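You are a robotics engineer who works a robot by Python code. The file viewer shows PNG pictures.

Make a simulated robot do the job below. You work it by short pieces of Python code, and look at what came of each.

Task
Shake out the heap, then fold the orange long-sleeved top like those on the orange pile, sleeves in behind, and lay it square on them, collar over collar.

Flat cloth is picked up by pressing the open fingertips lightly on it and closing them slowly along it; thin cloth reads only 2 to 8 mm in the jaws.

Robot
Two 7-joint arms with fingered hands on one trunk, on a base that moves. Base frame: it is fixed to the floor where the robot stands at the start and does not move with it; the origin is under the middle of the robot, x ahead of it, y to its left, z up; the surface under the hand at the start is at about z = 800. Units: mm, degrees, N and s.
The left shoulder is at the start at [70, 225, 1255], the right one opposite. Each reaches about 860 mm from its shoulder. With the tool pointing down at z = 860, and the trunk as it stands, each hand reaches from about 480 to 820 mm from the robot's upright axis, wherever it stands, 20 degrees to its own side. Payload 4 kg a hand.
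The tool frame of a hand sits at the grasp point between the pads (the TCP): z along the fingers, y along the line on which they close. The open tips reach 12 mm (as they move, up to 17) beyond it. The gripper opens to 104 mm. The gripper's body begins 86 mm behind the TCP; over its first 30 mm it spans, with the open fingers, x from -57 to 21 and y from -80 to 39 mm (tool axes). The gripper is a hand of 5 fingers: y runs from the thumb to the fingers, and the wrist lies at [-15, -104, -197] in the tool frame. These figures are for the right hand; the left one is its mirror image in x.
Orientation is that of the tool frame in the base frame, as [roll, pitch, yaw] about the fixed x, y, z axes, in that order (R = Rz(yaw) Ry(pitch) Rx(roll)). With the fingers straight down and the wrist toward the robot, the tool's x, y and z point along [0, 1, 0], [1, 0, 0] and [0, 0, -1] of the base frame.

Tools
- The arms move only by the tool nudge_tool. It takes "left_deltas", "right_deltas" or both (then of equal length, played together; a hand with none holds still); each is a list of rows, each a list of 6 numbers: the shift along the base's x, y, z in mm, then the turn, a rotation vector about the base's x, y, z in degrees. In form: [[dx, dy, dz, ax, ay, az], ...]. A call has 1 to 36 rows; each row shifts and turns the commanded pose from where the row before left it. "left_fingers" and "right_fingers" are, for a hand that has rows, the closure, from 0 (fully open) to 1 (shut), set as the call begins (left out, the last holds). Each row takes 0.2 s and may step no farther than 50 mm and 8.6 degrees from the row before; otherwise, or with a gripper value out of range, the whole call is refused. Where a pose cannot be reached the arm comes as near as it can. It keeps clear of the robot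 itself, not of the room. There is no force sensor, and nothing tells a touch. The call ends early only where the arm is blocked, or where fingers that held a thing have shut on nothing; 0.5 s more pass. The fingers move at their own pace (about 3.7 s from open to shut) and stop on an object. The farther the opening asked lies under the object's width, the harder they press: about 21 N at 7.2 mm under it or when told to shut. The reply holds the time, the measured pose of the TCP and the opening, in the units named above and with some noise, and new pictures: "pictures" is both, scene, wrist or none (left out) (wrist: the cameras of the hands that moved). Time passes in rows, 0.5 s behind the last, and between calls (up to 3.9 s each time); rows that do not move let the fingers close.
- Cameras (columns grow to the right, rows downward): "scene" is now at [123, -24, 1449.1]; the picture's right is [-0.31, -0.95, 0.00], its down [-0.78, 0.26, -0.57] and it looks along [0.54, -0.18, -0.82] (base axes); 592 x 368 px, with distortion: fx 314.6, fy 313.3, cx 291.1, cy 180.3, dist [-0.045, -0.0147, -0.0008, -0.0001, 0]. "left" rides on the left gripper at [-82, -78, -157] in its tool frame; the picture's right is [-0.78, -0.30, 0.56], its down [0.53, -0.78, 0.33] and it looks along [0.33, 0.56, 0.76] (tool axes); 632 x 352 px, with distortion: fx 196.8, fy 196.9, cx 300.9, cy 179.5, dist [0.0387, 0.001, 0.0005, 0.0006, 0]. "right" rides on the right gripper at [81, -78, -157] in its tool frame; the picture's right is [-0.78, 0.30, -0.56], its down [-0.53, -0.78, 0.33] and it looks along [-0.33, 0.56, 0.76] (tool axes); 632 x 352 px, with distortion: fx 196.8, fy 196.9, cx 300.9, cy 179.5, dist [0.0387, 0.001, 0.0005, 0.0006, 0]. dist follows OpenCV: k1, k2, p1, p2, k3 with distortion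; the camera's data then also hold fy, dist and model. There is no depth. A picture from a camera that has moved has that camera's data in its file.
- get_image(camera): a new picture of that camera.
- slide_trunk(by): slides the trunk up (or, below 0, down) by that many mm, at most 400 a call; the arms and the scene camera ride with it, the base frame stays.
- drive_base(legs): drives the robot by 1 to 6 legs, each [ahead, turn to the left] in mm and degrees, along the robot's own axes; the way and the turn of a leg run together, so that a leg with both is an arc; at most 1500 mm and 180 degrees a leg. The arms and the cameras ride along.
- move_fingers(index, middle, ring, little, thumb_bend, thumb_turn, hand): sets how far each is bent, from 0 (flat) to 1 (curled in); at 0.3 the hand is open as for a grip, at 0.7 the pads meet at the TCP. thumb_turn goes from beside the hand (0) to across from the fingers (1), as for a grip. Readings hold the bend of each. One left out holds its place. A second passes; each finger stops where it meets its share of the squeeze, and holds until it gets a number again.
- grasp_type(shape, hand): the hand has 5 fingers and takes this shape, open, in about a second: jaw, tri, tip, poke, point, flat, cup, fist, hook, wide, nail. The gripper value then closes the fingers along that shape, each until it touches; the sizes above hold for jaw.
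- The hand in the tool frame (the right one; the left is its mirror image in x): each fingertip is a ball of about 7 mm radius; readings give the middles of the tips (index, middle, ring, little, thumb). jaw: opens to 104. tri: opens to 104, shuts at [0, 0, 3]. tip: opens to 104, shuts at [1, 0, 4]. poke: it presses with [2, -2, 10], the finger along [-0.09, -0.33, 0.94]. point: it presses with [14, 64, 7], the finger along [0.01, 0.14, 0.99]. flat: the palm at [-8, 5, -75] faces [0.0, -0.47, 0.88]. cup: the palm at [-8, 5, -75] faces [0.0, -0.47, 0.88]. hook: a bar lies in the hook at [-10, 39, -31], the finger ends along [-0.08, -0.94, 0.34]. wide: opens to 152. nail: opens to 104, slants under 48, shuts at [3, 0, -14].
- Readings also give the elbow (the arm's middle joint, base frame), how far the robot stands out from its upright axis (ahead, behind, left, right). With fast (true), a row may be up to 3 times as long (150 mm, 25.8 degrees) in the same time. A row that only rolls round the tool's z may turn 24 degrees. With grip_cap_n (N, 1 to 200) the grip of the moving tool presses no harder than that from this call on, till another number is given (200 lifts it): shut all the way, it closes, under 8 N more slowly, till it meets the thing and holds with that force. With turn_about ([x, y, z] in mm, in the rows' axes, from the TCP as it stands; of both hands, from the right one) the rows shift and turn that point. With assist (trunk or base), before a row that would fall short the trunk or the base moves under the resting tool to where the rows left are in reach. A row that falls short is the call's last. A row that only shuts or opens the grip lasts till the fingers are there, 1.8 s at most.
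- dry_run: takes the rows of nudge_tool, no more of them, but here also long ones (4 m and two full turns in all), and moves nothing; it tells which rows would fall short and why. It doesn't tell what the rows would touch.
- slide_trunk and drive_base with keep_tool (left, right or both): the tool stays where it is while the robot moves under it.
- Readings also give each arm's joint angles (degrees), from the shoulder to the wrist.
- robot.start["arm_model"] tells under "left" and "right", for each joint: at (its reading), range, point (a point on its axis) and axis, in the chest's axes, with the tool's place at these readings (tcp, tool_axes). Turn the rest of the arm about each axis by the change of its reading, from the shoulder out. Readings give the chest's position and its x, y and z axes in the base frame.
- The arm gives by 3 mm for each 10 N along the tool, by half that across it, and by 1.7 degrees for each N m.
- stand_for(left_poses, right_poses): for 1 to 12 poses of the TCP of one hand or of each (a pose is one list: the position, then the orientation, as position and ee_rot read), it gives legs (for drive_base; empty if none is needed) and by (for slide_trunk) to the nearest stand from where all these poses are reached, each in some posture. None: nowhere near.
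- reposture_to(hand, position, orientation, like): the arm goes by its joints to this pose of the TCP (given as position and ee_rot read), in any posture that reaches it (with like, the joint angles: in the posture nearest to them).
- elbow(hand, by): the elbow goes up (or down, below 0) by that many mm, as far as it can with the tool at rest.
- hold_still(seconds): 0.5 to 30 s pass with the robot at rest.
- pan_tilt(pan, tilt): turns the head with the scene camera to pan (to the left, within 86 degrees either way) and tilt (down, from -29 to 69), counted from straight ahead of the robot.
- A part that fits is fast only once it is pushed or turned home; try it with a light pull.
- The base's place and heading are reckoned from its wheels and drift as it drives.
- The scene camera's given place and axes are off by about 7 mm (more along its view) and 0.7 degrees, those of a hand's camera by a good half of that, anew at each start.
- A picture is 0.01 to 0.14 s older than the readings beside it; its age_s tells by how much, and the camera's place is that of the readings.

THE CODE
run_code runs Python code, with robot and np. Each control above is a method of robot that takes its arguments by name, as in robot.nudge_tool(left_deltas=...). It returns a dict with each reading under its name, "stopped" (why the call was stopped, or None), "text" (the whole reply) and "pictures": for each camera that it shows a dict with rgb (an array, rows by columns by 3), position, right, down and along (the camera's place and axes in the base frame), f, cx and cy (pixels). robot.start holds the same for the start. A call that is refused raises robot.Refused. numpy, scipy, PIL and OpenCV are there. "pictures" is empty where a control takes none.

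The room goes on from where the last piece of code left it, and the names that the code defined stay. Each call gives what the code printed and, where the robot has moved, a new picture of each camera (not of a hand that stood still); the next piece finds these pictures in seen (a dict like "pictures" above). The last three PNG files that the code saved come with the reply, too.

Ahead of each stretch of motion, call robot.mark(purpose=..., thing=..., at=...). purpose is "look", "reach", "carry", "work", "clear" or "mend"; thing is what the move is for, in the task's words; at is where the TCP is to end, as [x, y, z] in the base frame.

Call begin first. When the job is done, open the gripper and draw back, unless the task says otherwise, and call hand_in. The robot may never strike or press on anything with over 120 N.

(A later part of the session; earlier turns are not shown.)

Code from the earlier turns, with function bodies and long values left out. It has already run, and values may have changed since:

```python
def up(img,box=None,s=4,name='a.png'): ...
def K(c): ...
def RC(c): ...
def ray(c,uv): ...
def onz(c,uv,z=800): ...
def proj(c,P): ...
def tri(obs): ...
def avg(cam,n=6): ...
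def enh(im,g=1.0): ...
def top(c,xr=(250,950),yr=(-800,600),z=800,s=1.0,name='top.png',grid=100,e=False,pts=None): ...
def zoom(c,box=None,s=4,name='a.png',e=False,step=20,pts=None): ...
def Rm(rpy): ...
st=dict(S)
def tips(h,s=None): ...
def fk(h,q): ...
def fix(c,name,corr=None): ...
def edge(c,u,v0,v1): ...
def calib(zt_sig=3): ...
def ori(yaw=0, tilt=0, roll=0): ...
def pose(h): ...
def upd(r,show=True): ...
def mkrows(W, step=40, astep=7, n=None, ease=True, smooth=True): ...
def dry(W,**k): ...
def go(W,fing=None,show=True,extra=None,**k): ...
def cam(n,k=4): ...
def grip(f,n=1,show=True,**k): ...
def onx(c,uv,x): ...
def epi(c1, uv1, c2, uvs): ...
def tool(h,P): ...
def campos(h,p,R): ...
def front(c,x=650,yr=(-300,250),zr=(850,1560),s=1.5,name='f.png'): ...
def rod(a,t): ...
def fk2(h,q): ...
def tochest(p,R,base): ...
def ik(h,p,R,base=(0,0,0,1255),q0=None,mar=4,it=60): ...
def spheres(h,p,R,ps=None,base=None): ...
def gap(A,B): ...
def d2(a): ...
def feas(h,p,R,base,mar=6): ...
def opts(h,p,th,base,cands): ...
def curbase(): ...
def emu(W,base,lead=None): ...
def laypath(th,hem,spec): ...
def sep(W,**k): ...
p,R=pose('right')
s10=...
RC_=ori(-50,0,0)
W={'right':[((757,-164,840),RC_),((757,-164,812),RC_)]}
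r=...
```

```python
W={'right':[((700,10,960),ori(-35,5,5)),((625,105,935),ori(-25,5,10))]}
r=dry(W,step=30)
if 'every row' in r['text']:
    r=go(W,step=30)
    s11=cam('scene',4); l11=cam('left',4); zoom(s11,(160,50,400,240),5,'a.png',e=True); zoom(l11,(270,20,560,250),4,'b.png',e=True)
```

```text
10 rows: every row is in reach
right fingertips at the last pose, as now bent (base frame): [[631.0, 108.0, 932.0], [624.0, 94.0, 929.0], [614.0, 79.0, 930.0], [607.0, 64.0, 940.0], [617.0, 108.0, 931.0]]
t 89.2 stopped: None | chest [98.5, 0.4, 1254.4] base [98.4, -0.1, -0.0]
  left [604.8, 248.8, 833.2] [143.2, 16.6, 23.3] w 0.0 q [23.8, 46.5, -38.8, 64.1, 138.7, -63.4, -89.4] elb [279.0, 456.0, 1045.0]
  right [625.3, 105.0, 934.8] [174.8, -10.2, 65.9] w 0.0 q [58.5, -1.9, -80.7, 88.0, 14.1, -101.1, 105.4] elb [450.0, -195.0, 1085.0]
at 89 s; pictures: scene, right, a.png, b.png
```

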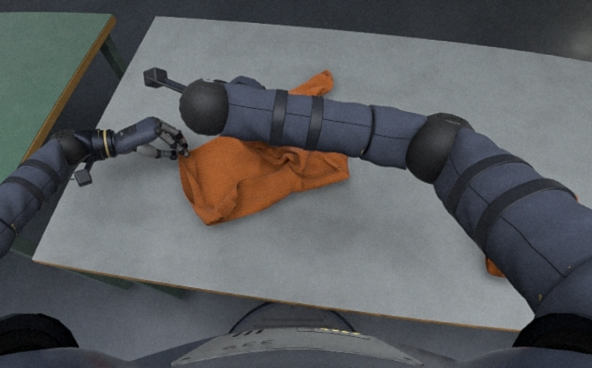

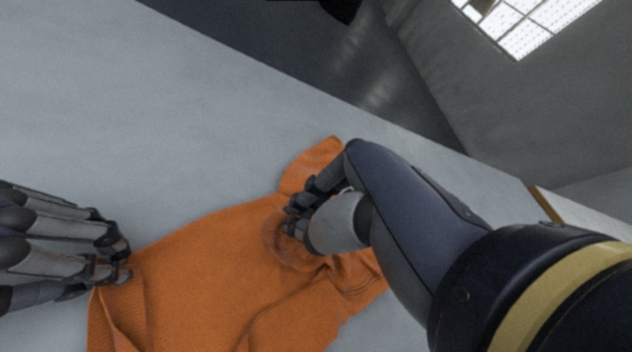

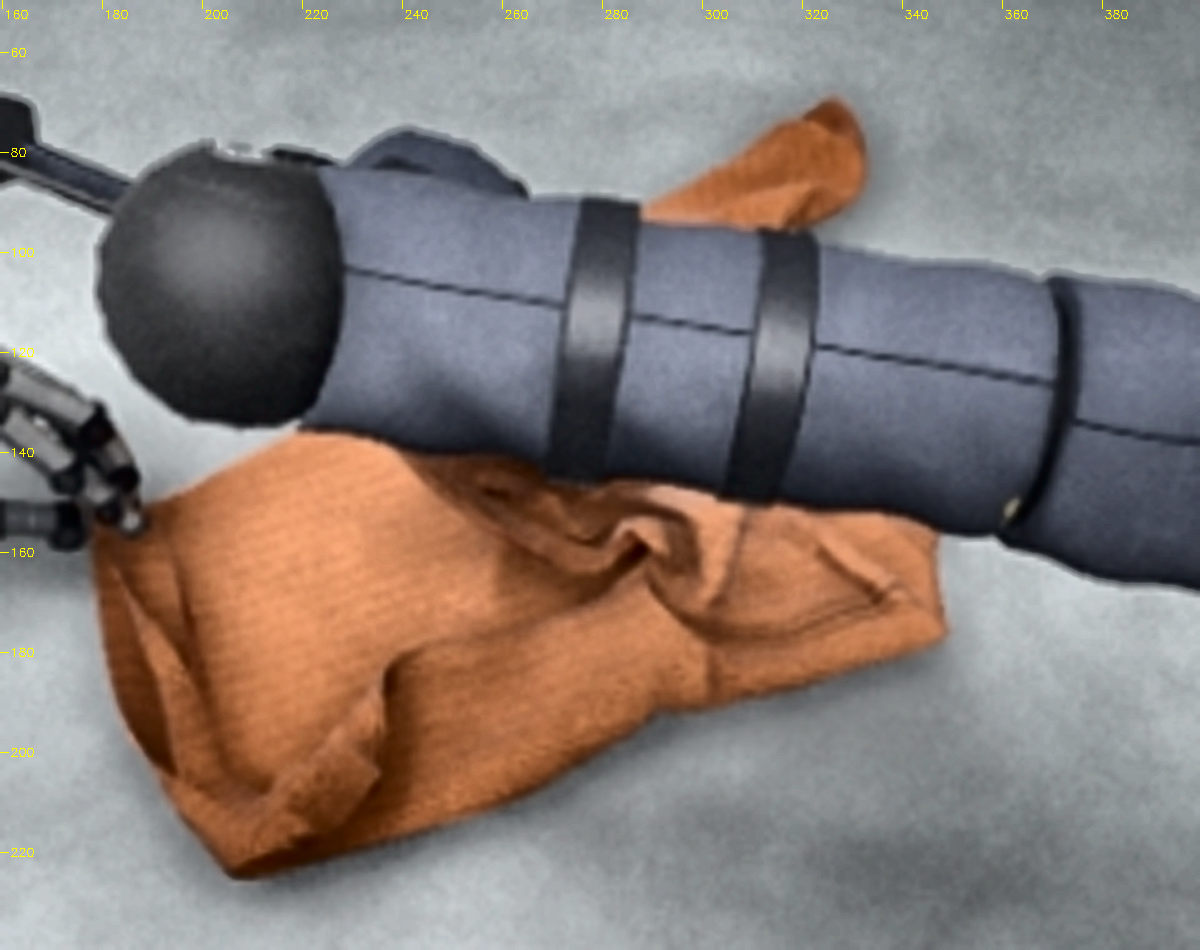

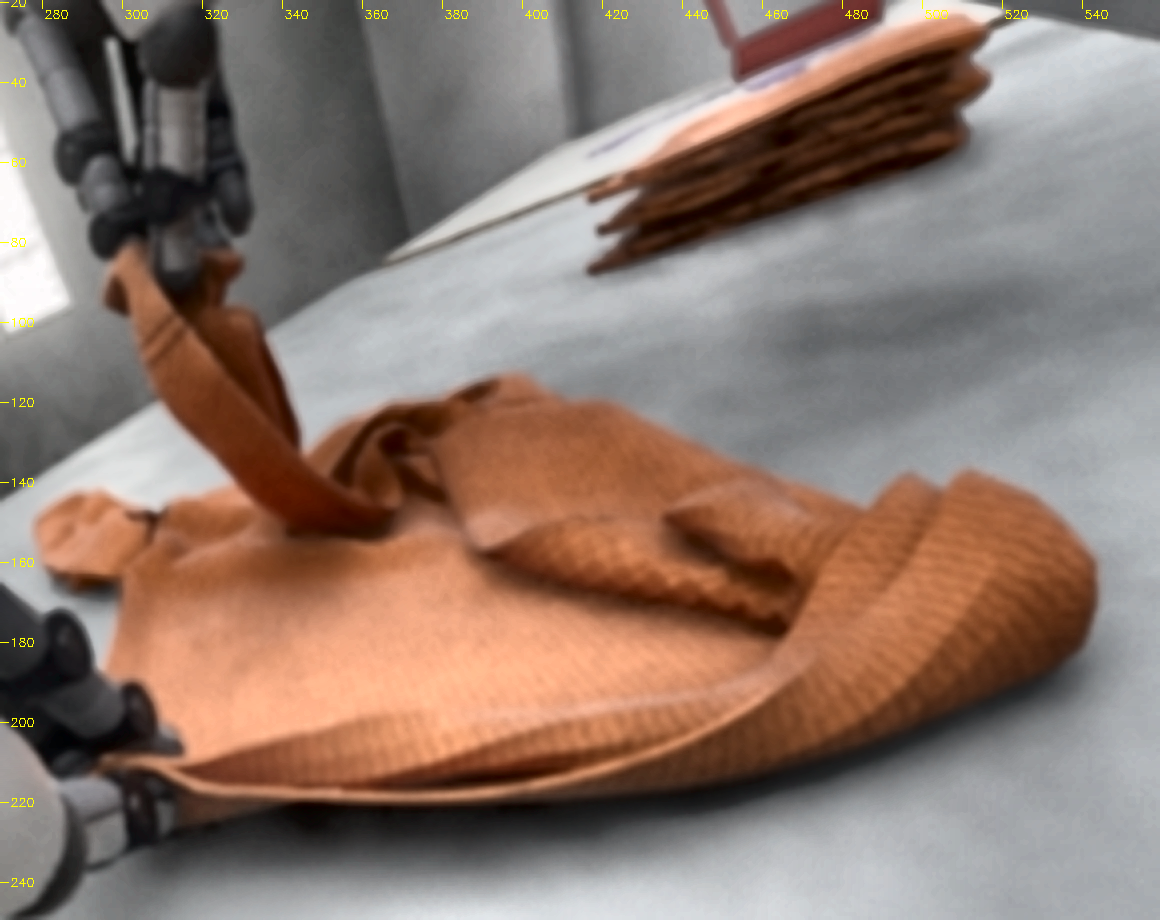

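```python
W={'right':[((585,152,875),ori(-22,5,14)),((566,170,828),ori(-20,5,18))]}
r=dry(W,step=25)
if 'every row' in r['text']:
    r=go(W,step=25)
    s11=cam('scene',3); l11=cam('left',3); zoom(s11,(160,50,400,240),5,'a.png',e=True); zoom(l11,(270,20,560,250),4,'b.png',e=True)
```

```text
8 rows: every row is in reach
right fingertips at the last pose, as now bent (base frame): [[571.0, 174.0, 826.0], [566.0, 160.0, 821.0], [558.0, 144.0, 820.0], [552.0, 127.0, 828.0], [557.0, 173.0, 824.0]]
t 91.3 stopped: None | chest [98.5, 0.5, 1255.3] base [98.4, -0.1, -0.0]
  left [604.7, 249.0, 833.1] [143.2, 16.6, 23.3] w 0.0 q [23.8, 46.4, -38.9, 63.9, 138.7, -63.5, -89.6] elb [279.0, 455.0, 1045.0]
  right [565.8, 169.7, 828.2] [174.9, -17.6, 71.4] w 0.0 q [48.1, -6.7, -92.8, 80.3, 3.4, -86.8, 118.0] elb [410.0, -167.0, 1037.0]
at 93 s; pictures: scene, right, a.png, b.png
```

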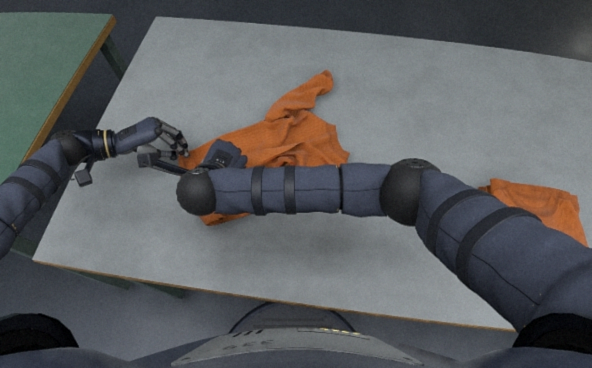

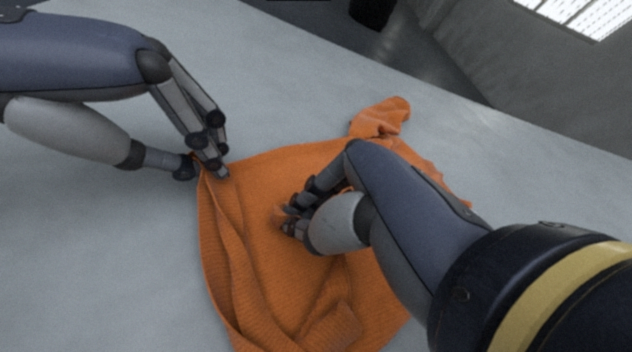

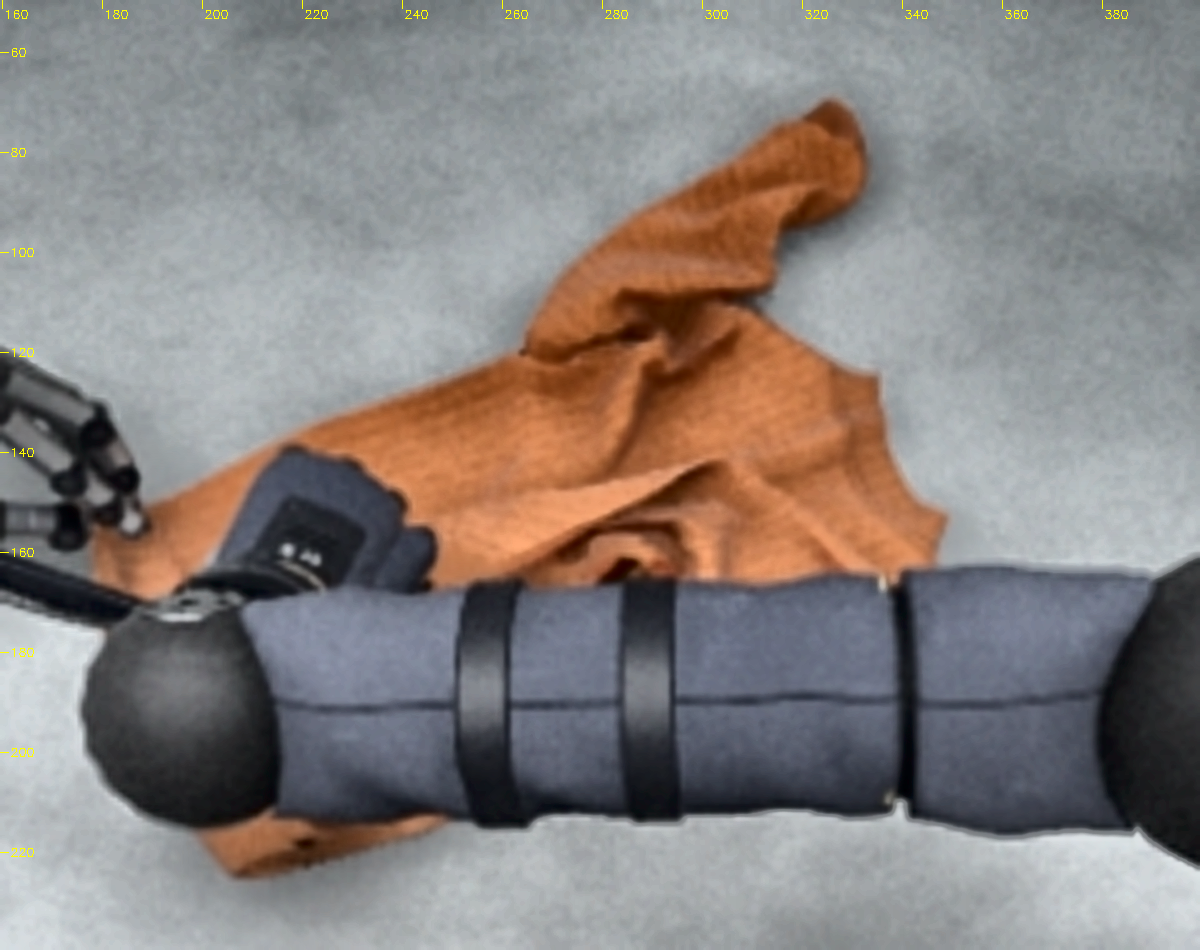

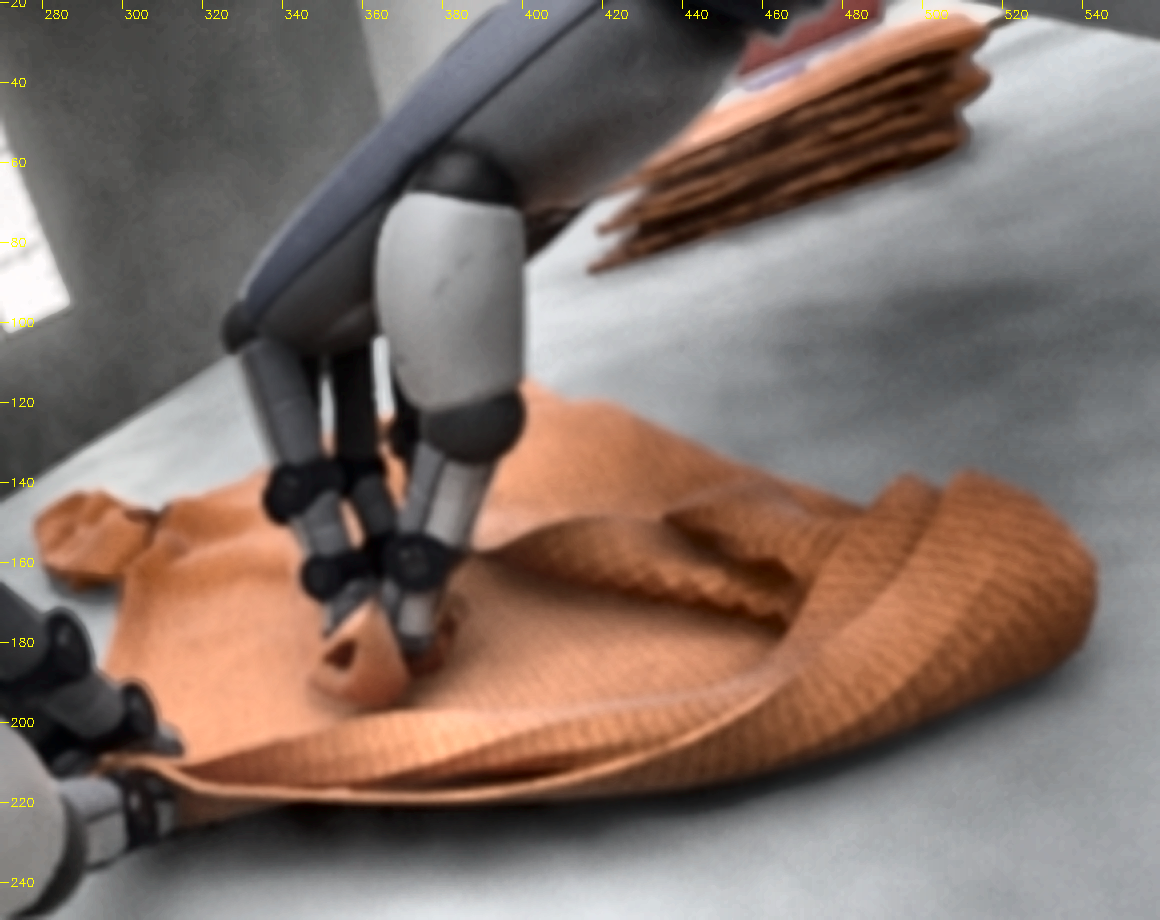

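```python
print('corner',tri([(s10,(236,184)),(l11,(436,148))]))
print('fold top',tri([(s10,(212,212)),(l11,(500,138))]))
zoom(s10,(170,140,270,235),11,'c.png',e=True,step=10)
robot.mark(purpose='clear',thing='cuff of the near sleeve',at=[560,150,900])
W={'right':[((567,168,865),ori(-18,5,16)),((540,90,930),ori(30,0,5))]}
r=dry(W,step=30)
if 'every row' in r['text']:
    grip({'right':0.72},show=False)
    r=go(W,{'right':0.6},step=30)
    s12=cam('scene',6); l12=cam('left',4); r12=cam('right',4); zoom(r12,(60,100,400,352),3.6,'a.png',e=True); zoom(s12,(160,50,400,240),5,'b.png',e=True)
```

```text
corner (array([510.1, 124.1, 829.9]), [15.0, 15.0])
fold top (array([457. , 165.1, 839.7]), [0.6, 0.6])
10 rows: every row is in reach
right fingertips at the last pose, as now bent (base frame): [[540.0, 96.0, 926.0], [548.0, 82.0, 925.0], [554.0, 66.0, 927.0], [563.0, 52.0, 939.0], [532.0, 84.0, 927.0]]
t 96.8 stopped: None | chest [98.5, 0.7, 1255.5] base [98.4, -0.1, -0.0]
  left [604.7, 249.0, 833.0] [143.2, 16.6, 23.3] w 0.0 q [23.8, 46.4, -38.9, 63.8, 138.7, -63.5, -89.6] elb [279.0, 455.0, 1045.0]
  right [540.0, 90.0, 930.4] [-179.9, -5.2, 120.0] w 40.7 q [67.1, 16.8, -90.7, 109.9, 34.8, -70.9, 70.2] elb [464.0, -301.0, 1130.0]
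at 97 s; pictures: scene, right, c.png, a.png, b.png
```

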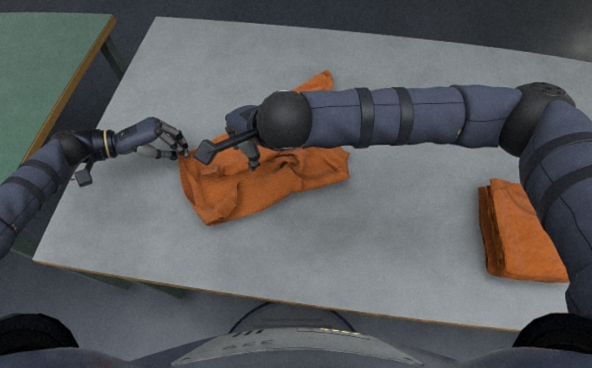

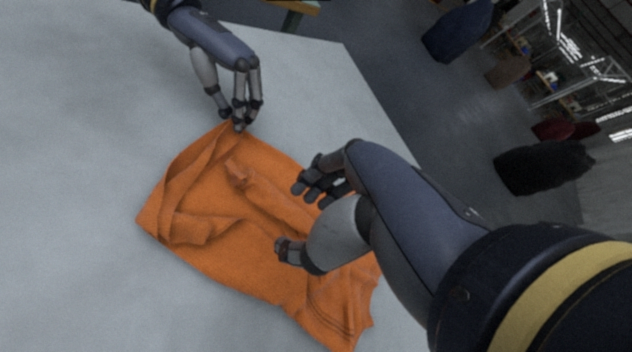

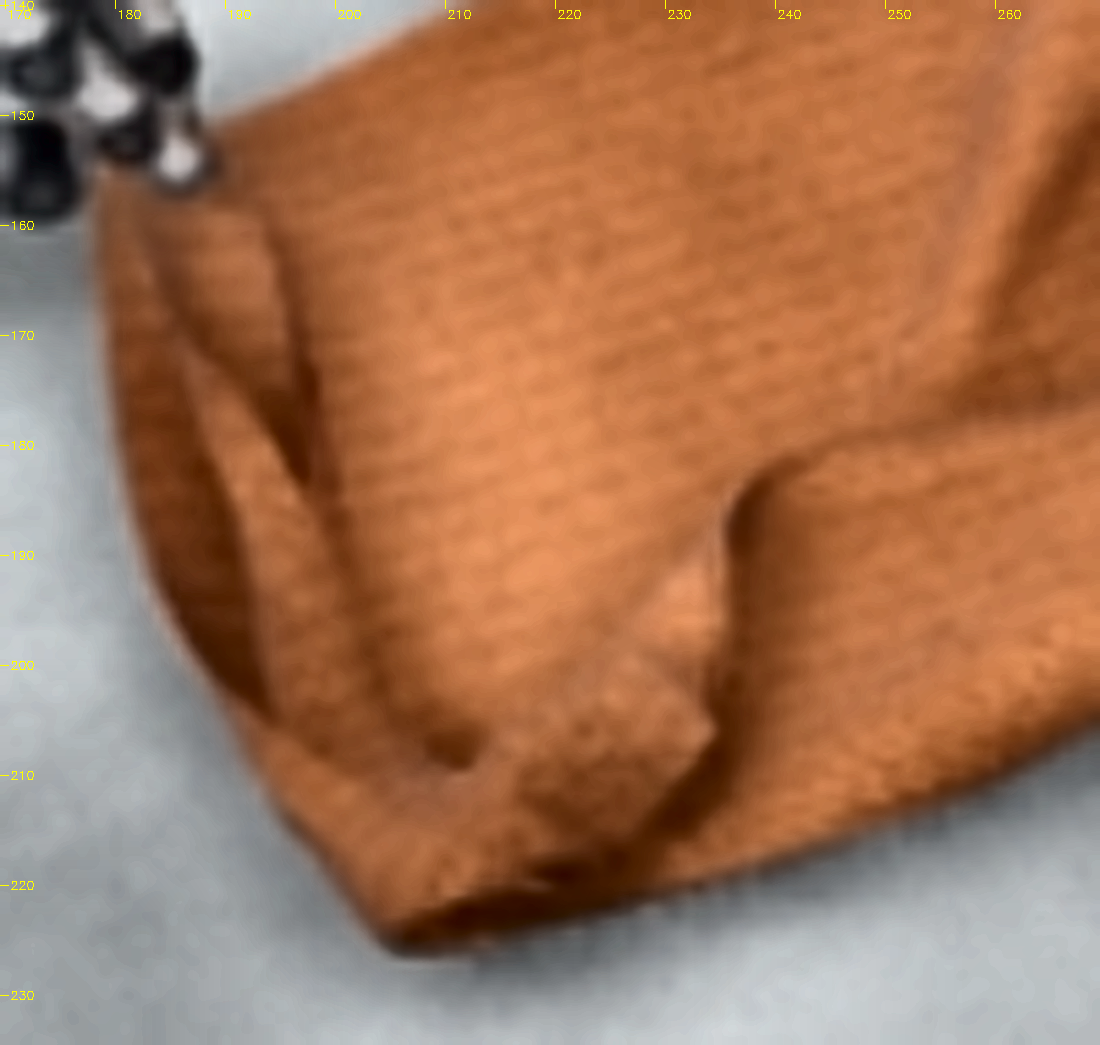

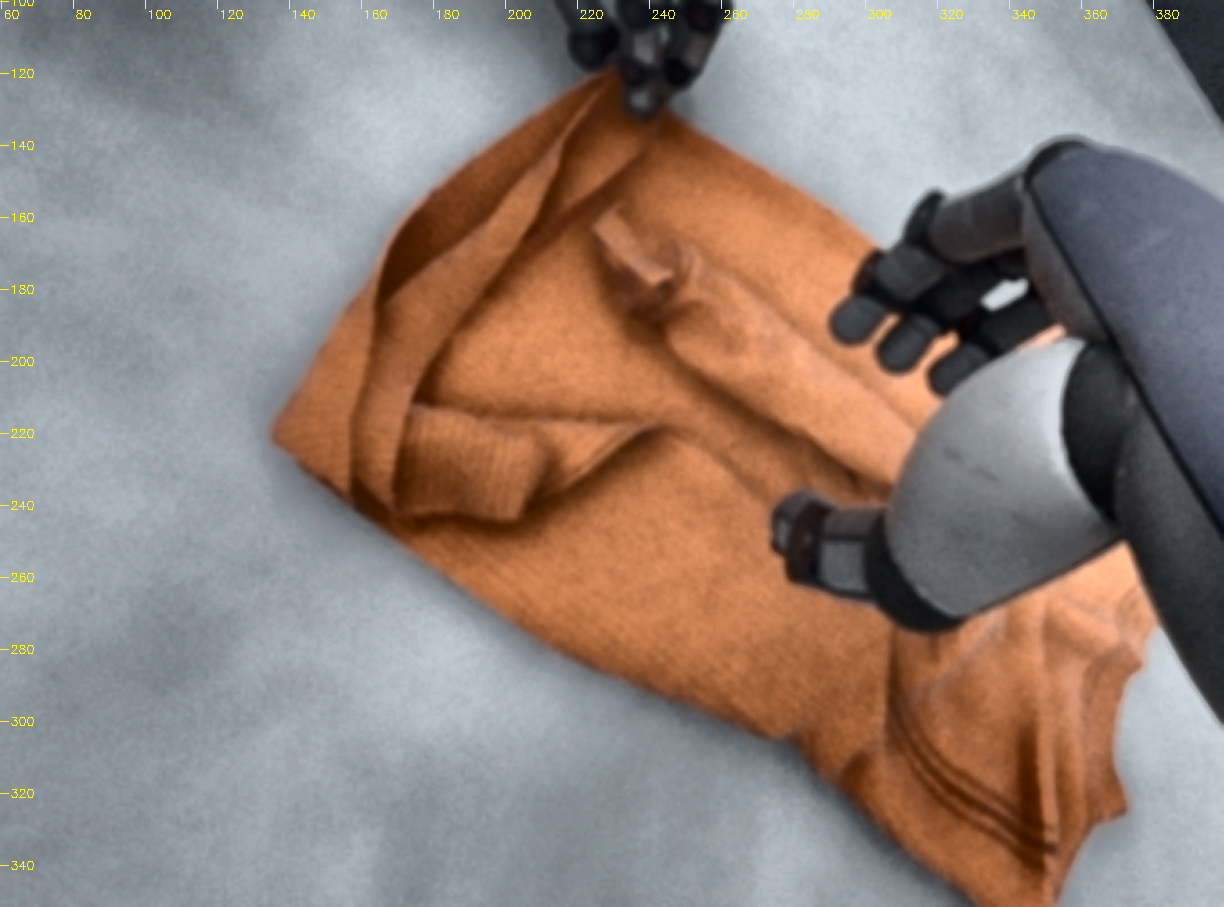

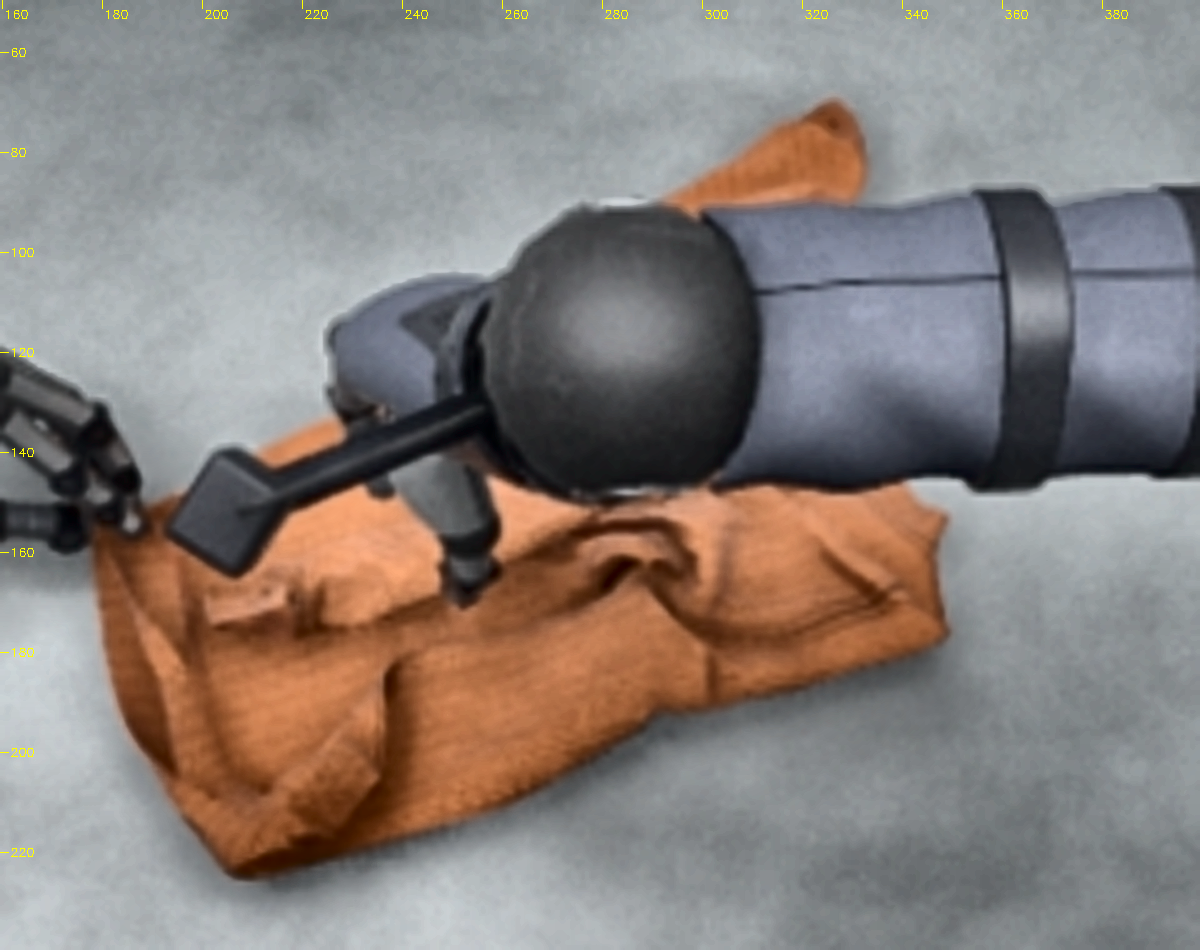

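```python
zoom(r12,(125,170,260,275),9,'a.png',e=True,step=10); zoom(l12,(370,115,560,225),6.5,'b.png',e=True,step=10); zoom(s12,(190,170,260,232),15,'c.png',e=True,step=5)
print('tab corner',tri([(s12,(234.3,206)),(r12,(204,244)),(l12,(436,148))]))
print('seam end',tri([(s12,(240,181.5)),(r12,(242,218))]))
print('bottom corner',tri([(s12,(206,225.5)),(r12,(135,221))]))
print('tab root far',tri([(s12,(214,206)),(r12,(175,213))]))
print('tab root near',tri([(s12,(219,217)),(r12,(170,242))]))
print('neck near',tri([(s12,(349,153)),(r12,(372.5,325))]))
print('cuff',tri([(s12,(201,169)),(r12,(226,162))]))
```

```text
tab corner (array([486. , 121.3, 818.4]), [6.8, 6.2, 11.1])
seam end (array([534.5, 117.8, 823.5]), [2.5, 2.5])
bottom corner (array([439.4, 182.3, 809.1]), [0.4, 0.4])
tab root far (array([470.7, 162.6, 840.4]), [0.3, 0.3])
tab root near (array([451.8, 145.4, 831.4]), [6.5, 6.5])
neck near (array([ 617.3, -132.3,  810.8]), [0.0, 0.0])
cuff (array([535.5, 184.4, 879.1]), [3.1, 3.1])
at 97 s; pictures: a.png, b.png, c.png
```

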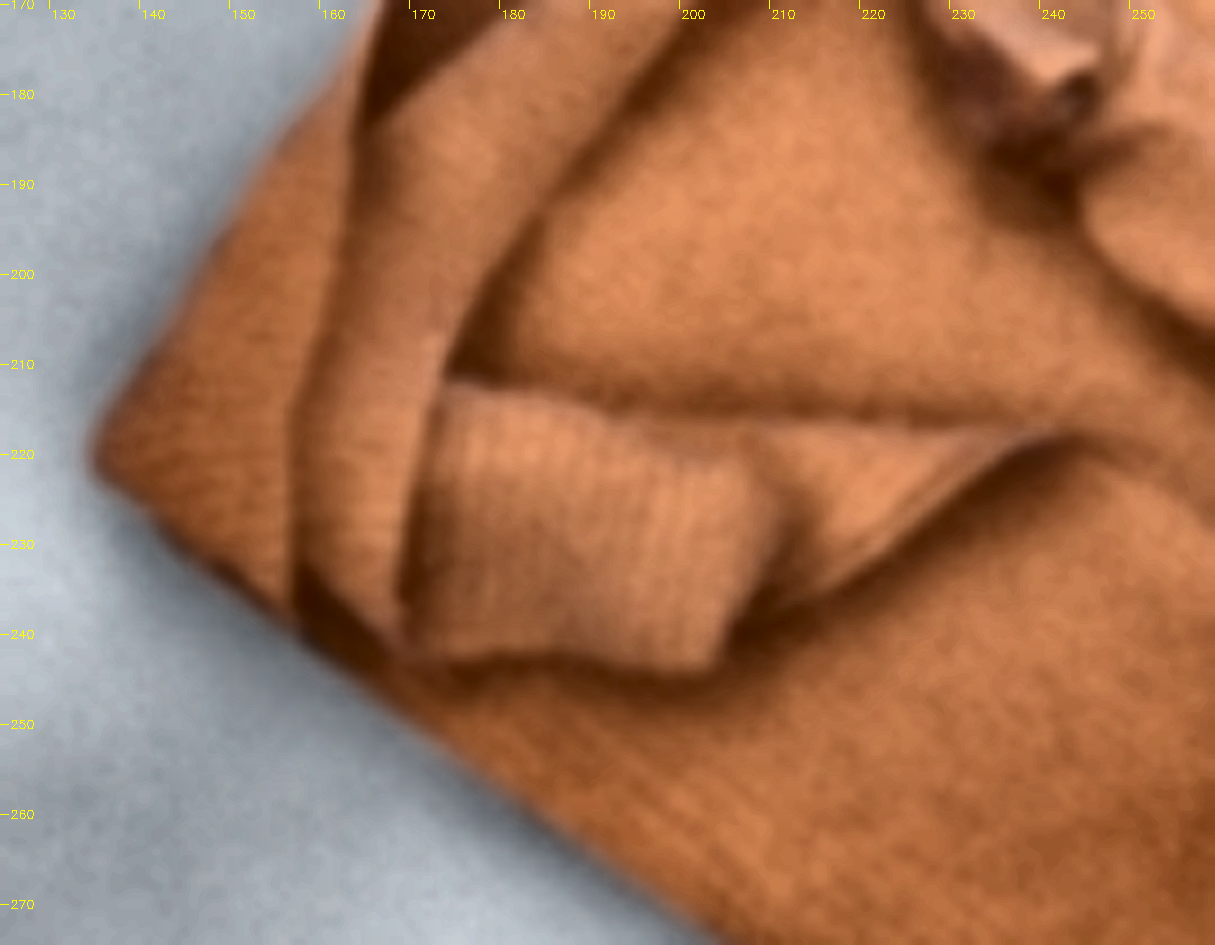

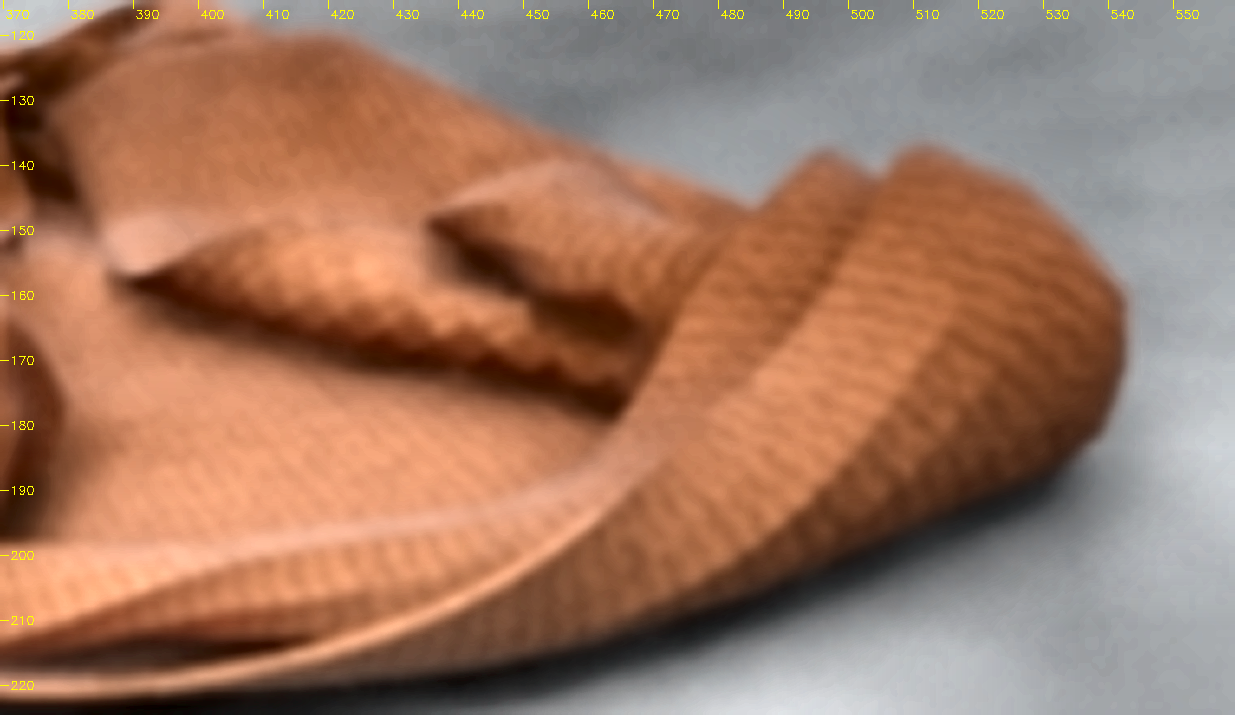

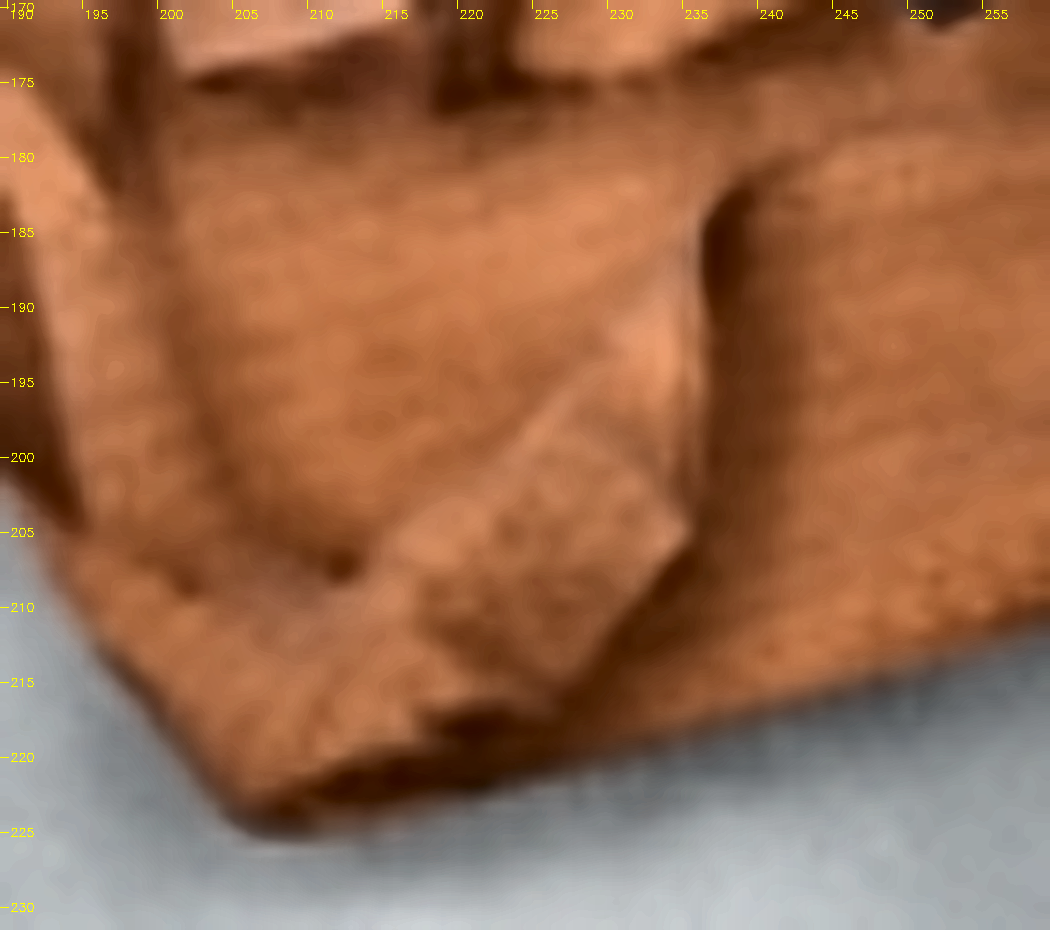

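```python
print('tab corner a',tri([(s12,(227,215.5)),(r12,(203,244))]))
print('tab corner b',tri([(s12,(235,205)),(r12,(211,229))]))
print('tab corner b2',tri([(s12,(235,205)),(r12,(214,237))]))
print('b-left',tri([(s12,(235,205)),(l12,(455,140))]),tri([(s12,(236,190)),(l12,(436,148))]),tri([(s12,(227,199)),(l12,(455,140))]))
print('band',tri([(s12,(226,198.5)),(r12,(206,219))]))
top(r12,(400,600),(40,270),z=835,s=5,grid=20,e=True,name='a.png'); top(s12,(400,600),(40,270),z=835,s=5,grid=20,e=True,name='b.png')
```

```text
tab corner a (array([474.6, 131.6, 797. ]), [14.0, 14.0])
tab corner b (array([506. , 134.4, 762.7]), [0.1, 0.1])
tab corner b2 (array([495.3, 124.2, 793.8]), [4.8, 4.8])
b-left (array([479.7, 121.8, 826.3]), [0.7, 0.7]) (array([504.6, 123.3, 826.2]), [8.7, 8.7]) (array([484.7, 138.5, 835.2]), [3.8, 3.8])
band (array([496.2, 143.2, 821.4]), [0.2, 0.2])
at 97 s; pictures: a.png, b.png
```

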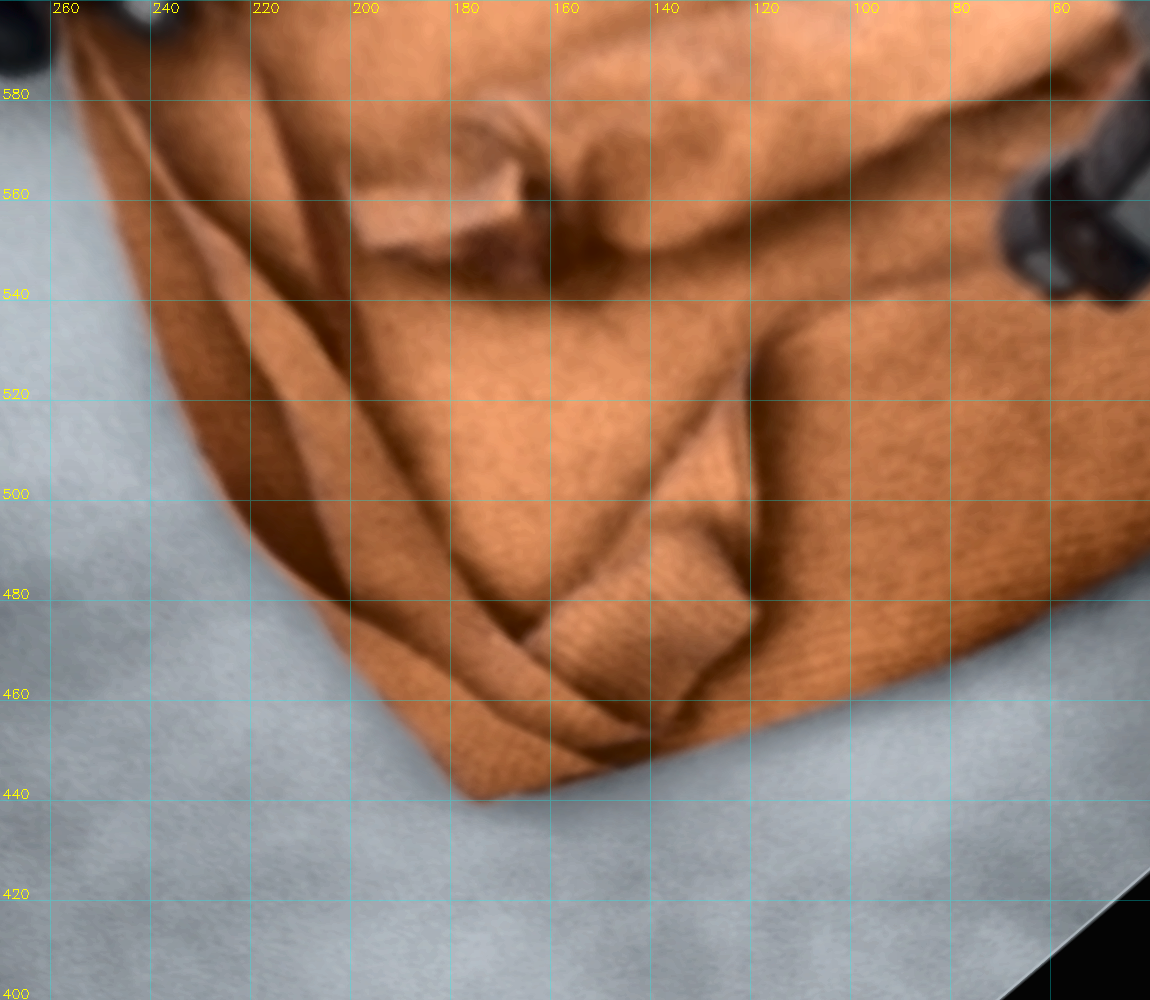

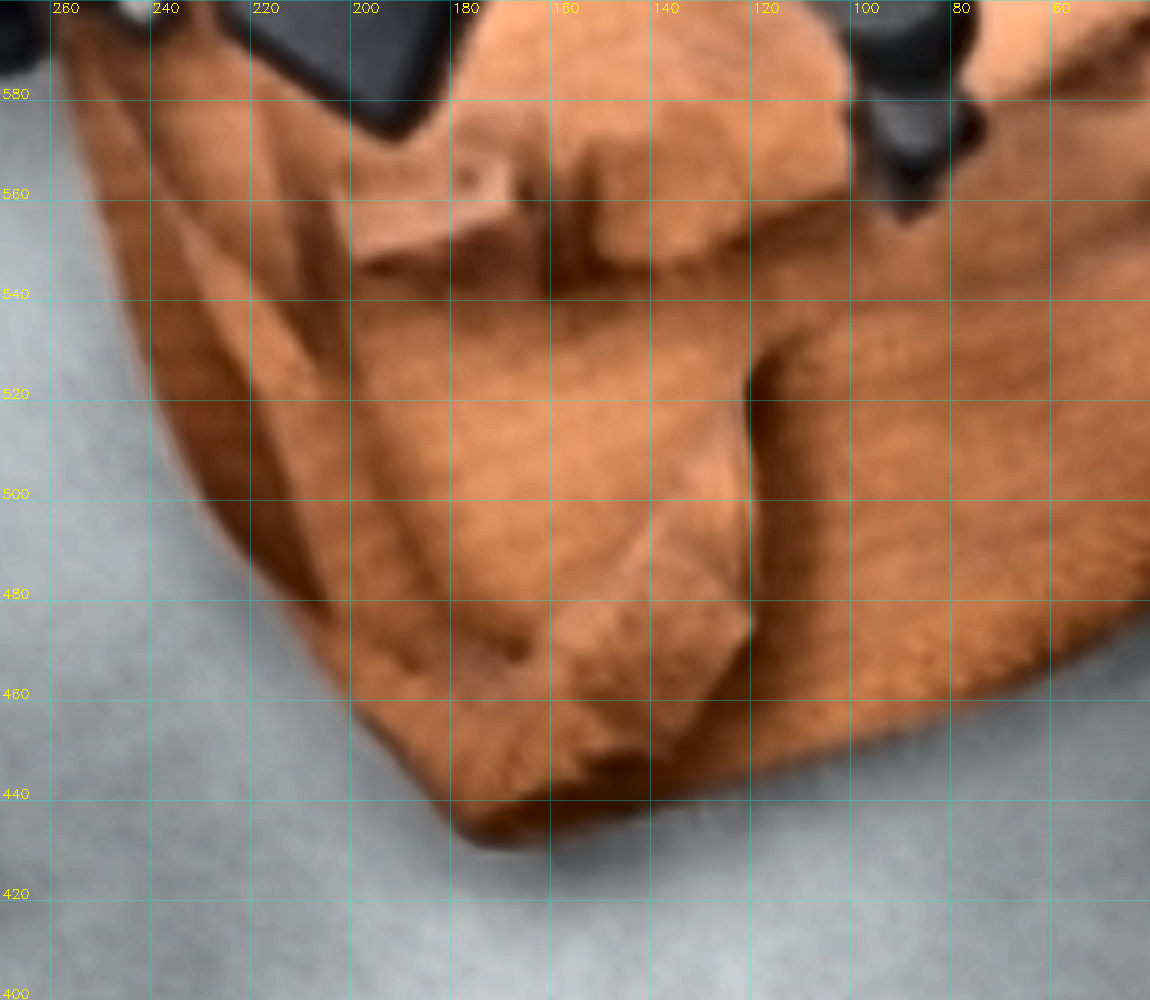

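```python
RT=ori(70,22,0)
W={'right':[((482,118,868),RT),((480,122,831),RT),((483,130,829),RT)]}
r=dry(W,step=25)
if 'every row' in r['text']:
    robot.mark(purpose='reach',thing='curled hem corner of the near flap',at=[483,130,829])
    r=go(W,{'right':0.63},step=25)
    c=cam('right',3); zoom(c,(200,130,400,300),6,'a.png',e=True)
    cl=cam('left',3); zoom(cl,(370,70,560,225),6,'b.png',e=True)
```

```text
10 rows: every row is in reach
right fingertips at the last pose, as now bent (base frame): [[487.0, 158.0, 836.0], [503.0, 152.0, 836.0], [519.0, 145.0, 838.0], [532.0, 137.0, 852.0], [475.0, 106.0, 815.0]]
t 99.4 stopped: None | chest [98.4, 0.3, 1254.7] base [98.4, -0.1, -0.0]
  left [604.6, 248.9, 833.2] [143.2, 16.6, 23.3] w 0.0 q [23.8, 46.5, -38.8, 64.0, 138.7, -63.5, -89.5] elb [279.0, 456.0, 1045.0]
  right [482.9, 130.2, 829.0] [157.9, 0.0, 160.1] w 39.1 q [53.3, 22.2, -101.4, 102.0, 6.4, -23.4, 51.0] elb [416.0, -332.0, 1065.0]
at 99 s; pictures: scene, right, a.png, b.png
```

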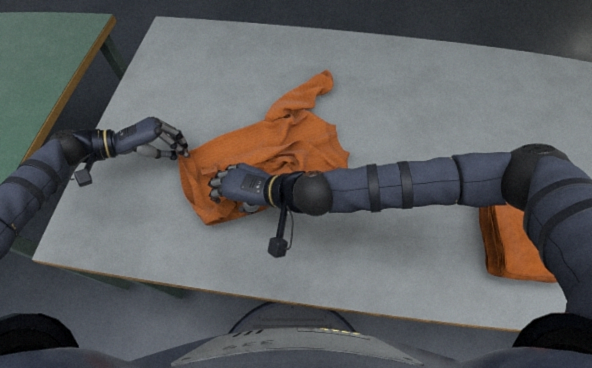

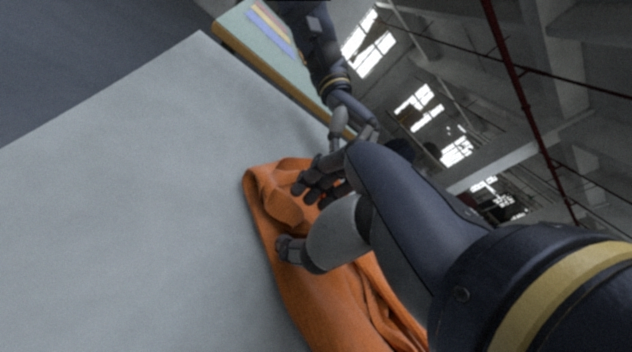

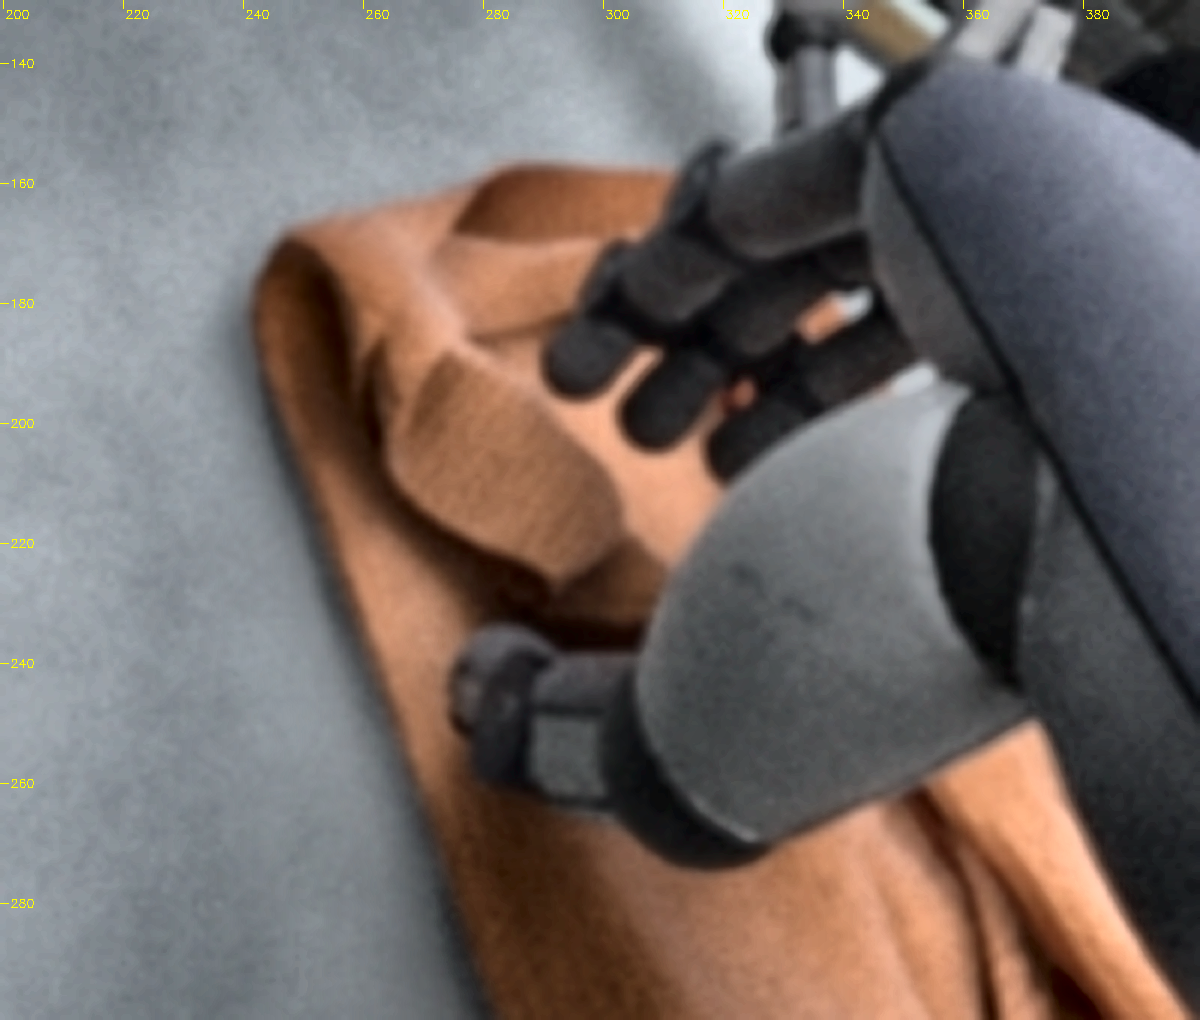

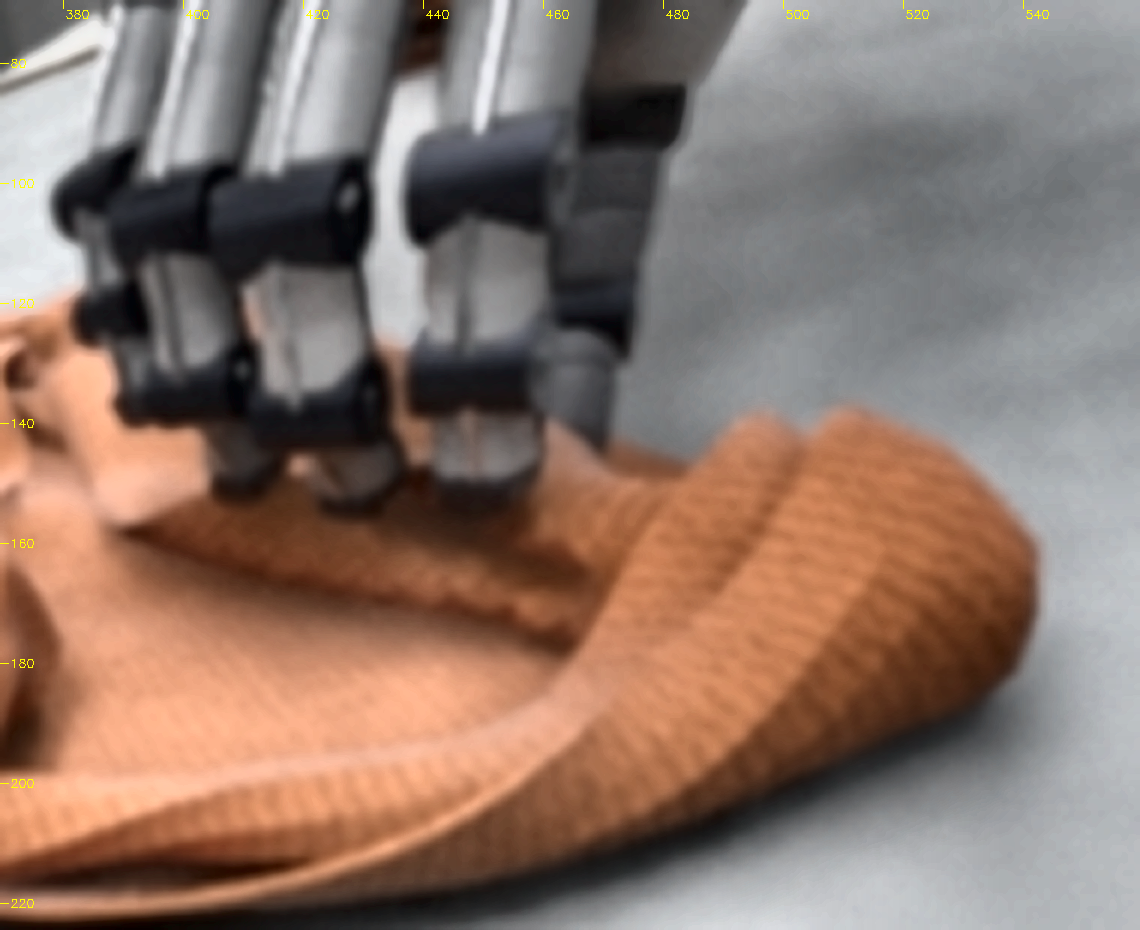

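```python
r=upd(robot.nudge_tool(right_deltas=[[-3,2,-4,0,0,0]]+[[0]*6]*7,right_fingers=1.0)); print(st['right_fingertips'])
robot.mark(purpose='work',thing='straighten the near hem corner',at=[452,195,822])
r=go({'right':[((474,150,858),ori(68,12,0))]},step=18)
c=cam('right',3); zoom(c,(200,130,400,300),6,'a.png',e=True)
cl=cam('left',3); zoom(cl,(370,70,560,225),6,'b.png',e=True)
```

```text
t 101.4 stopped: None | chest [98.5, 0.4, 1254.7] base [98.4, -0.1, -0.0]
  left [604.7, 248.9, 833.2] [143.2, 16.6, 23.3] w 0.0 q [23.8, 46.5, -38.8, 64.0, 138.7, -63.5, -89.5] elb [279.0, 456.0, 1045.0]
  right [480.0, 132.1, 825.1] [157.9, 0.0, 160.1] w 0.0 q [52.4, 21.9, -101.2, 101.6, 5.7, -23.5, 50.9] elb [414.0, -330.0, 1060.0]
[[4.4, 3.6, 4.1], [-12.0, 3.0, 5.2], [-28.0, -0.6, -0.6], [-43.2, 1.7, -11.9], [-1.6, -11.5, 4.5]]
t 102.7 stopped: None | chest [98.4, 0.5, 1254.9] base [98.4, -0.1, -0.0]
  left [604.7, 249.0, 833.2] [143.2, 16.6, 23.3] w 0.0 q [23.8, 46.5, -38.9, 64.0, 138.7, -63.5, -89.5] elb [279.0, 456.0, 1045.0]
  right [474.2, 150.1, 857.7] [168.0, 0.2, 157.7] w 0.0 q [64.6, 14.0, -106.2, 105.1, 21.3, -38.5, 52.8] elb [459.0, -287.0, 1111.0]
at 103 s; pictures: scene, right, a.png, b.png
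```

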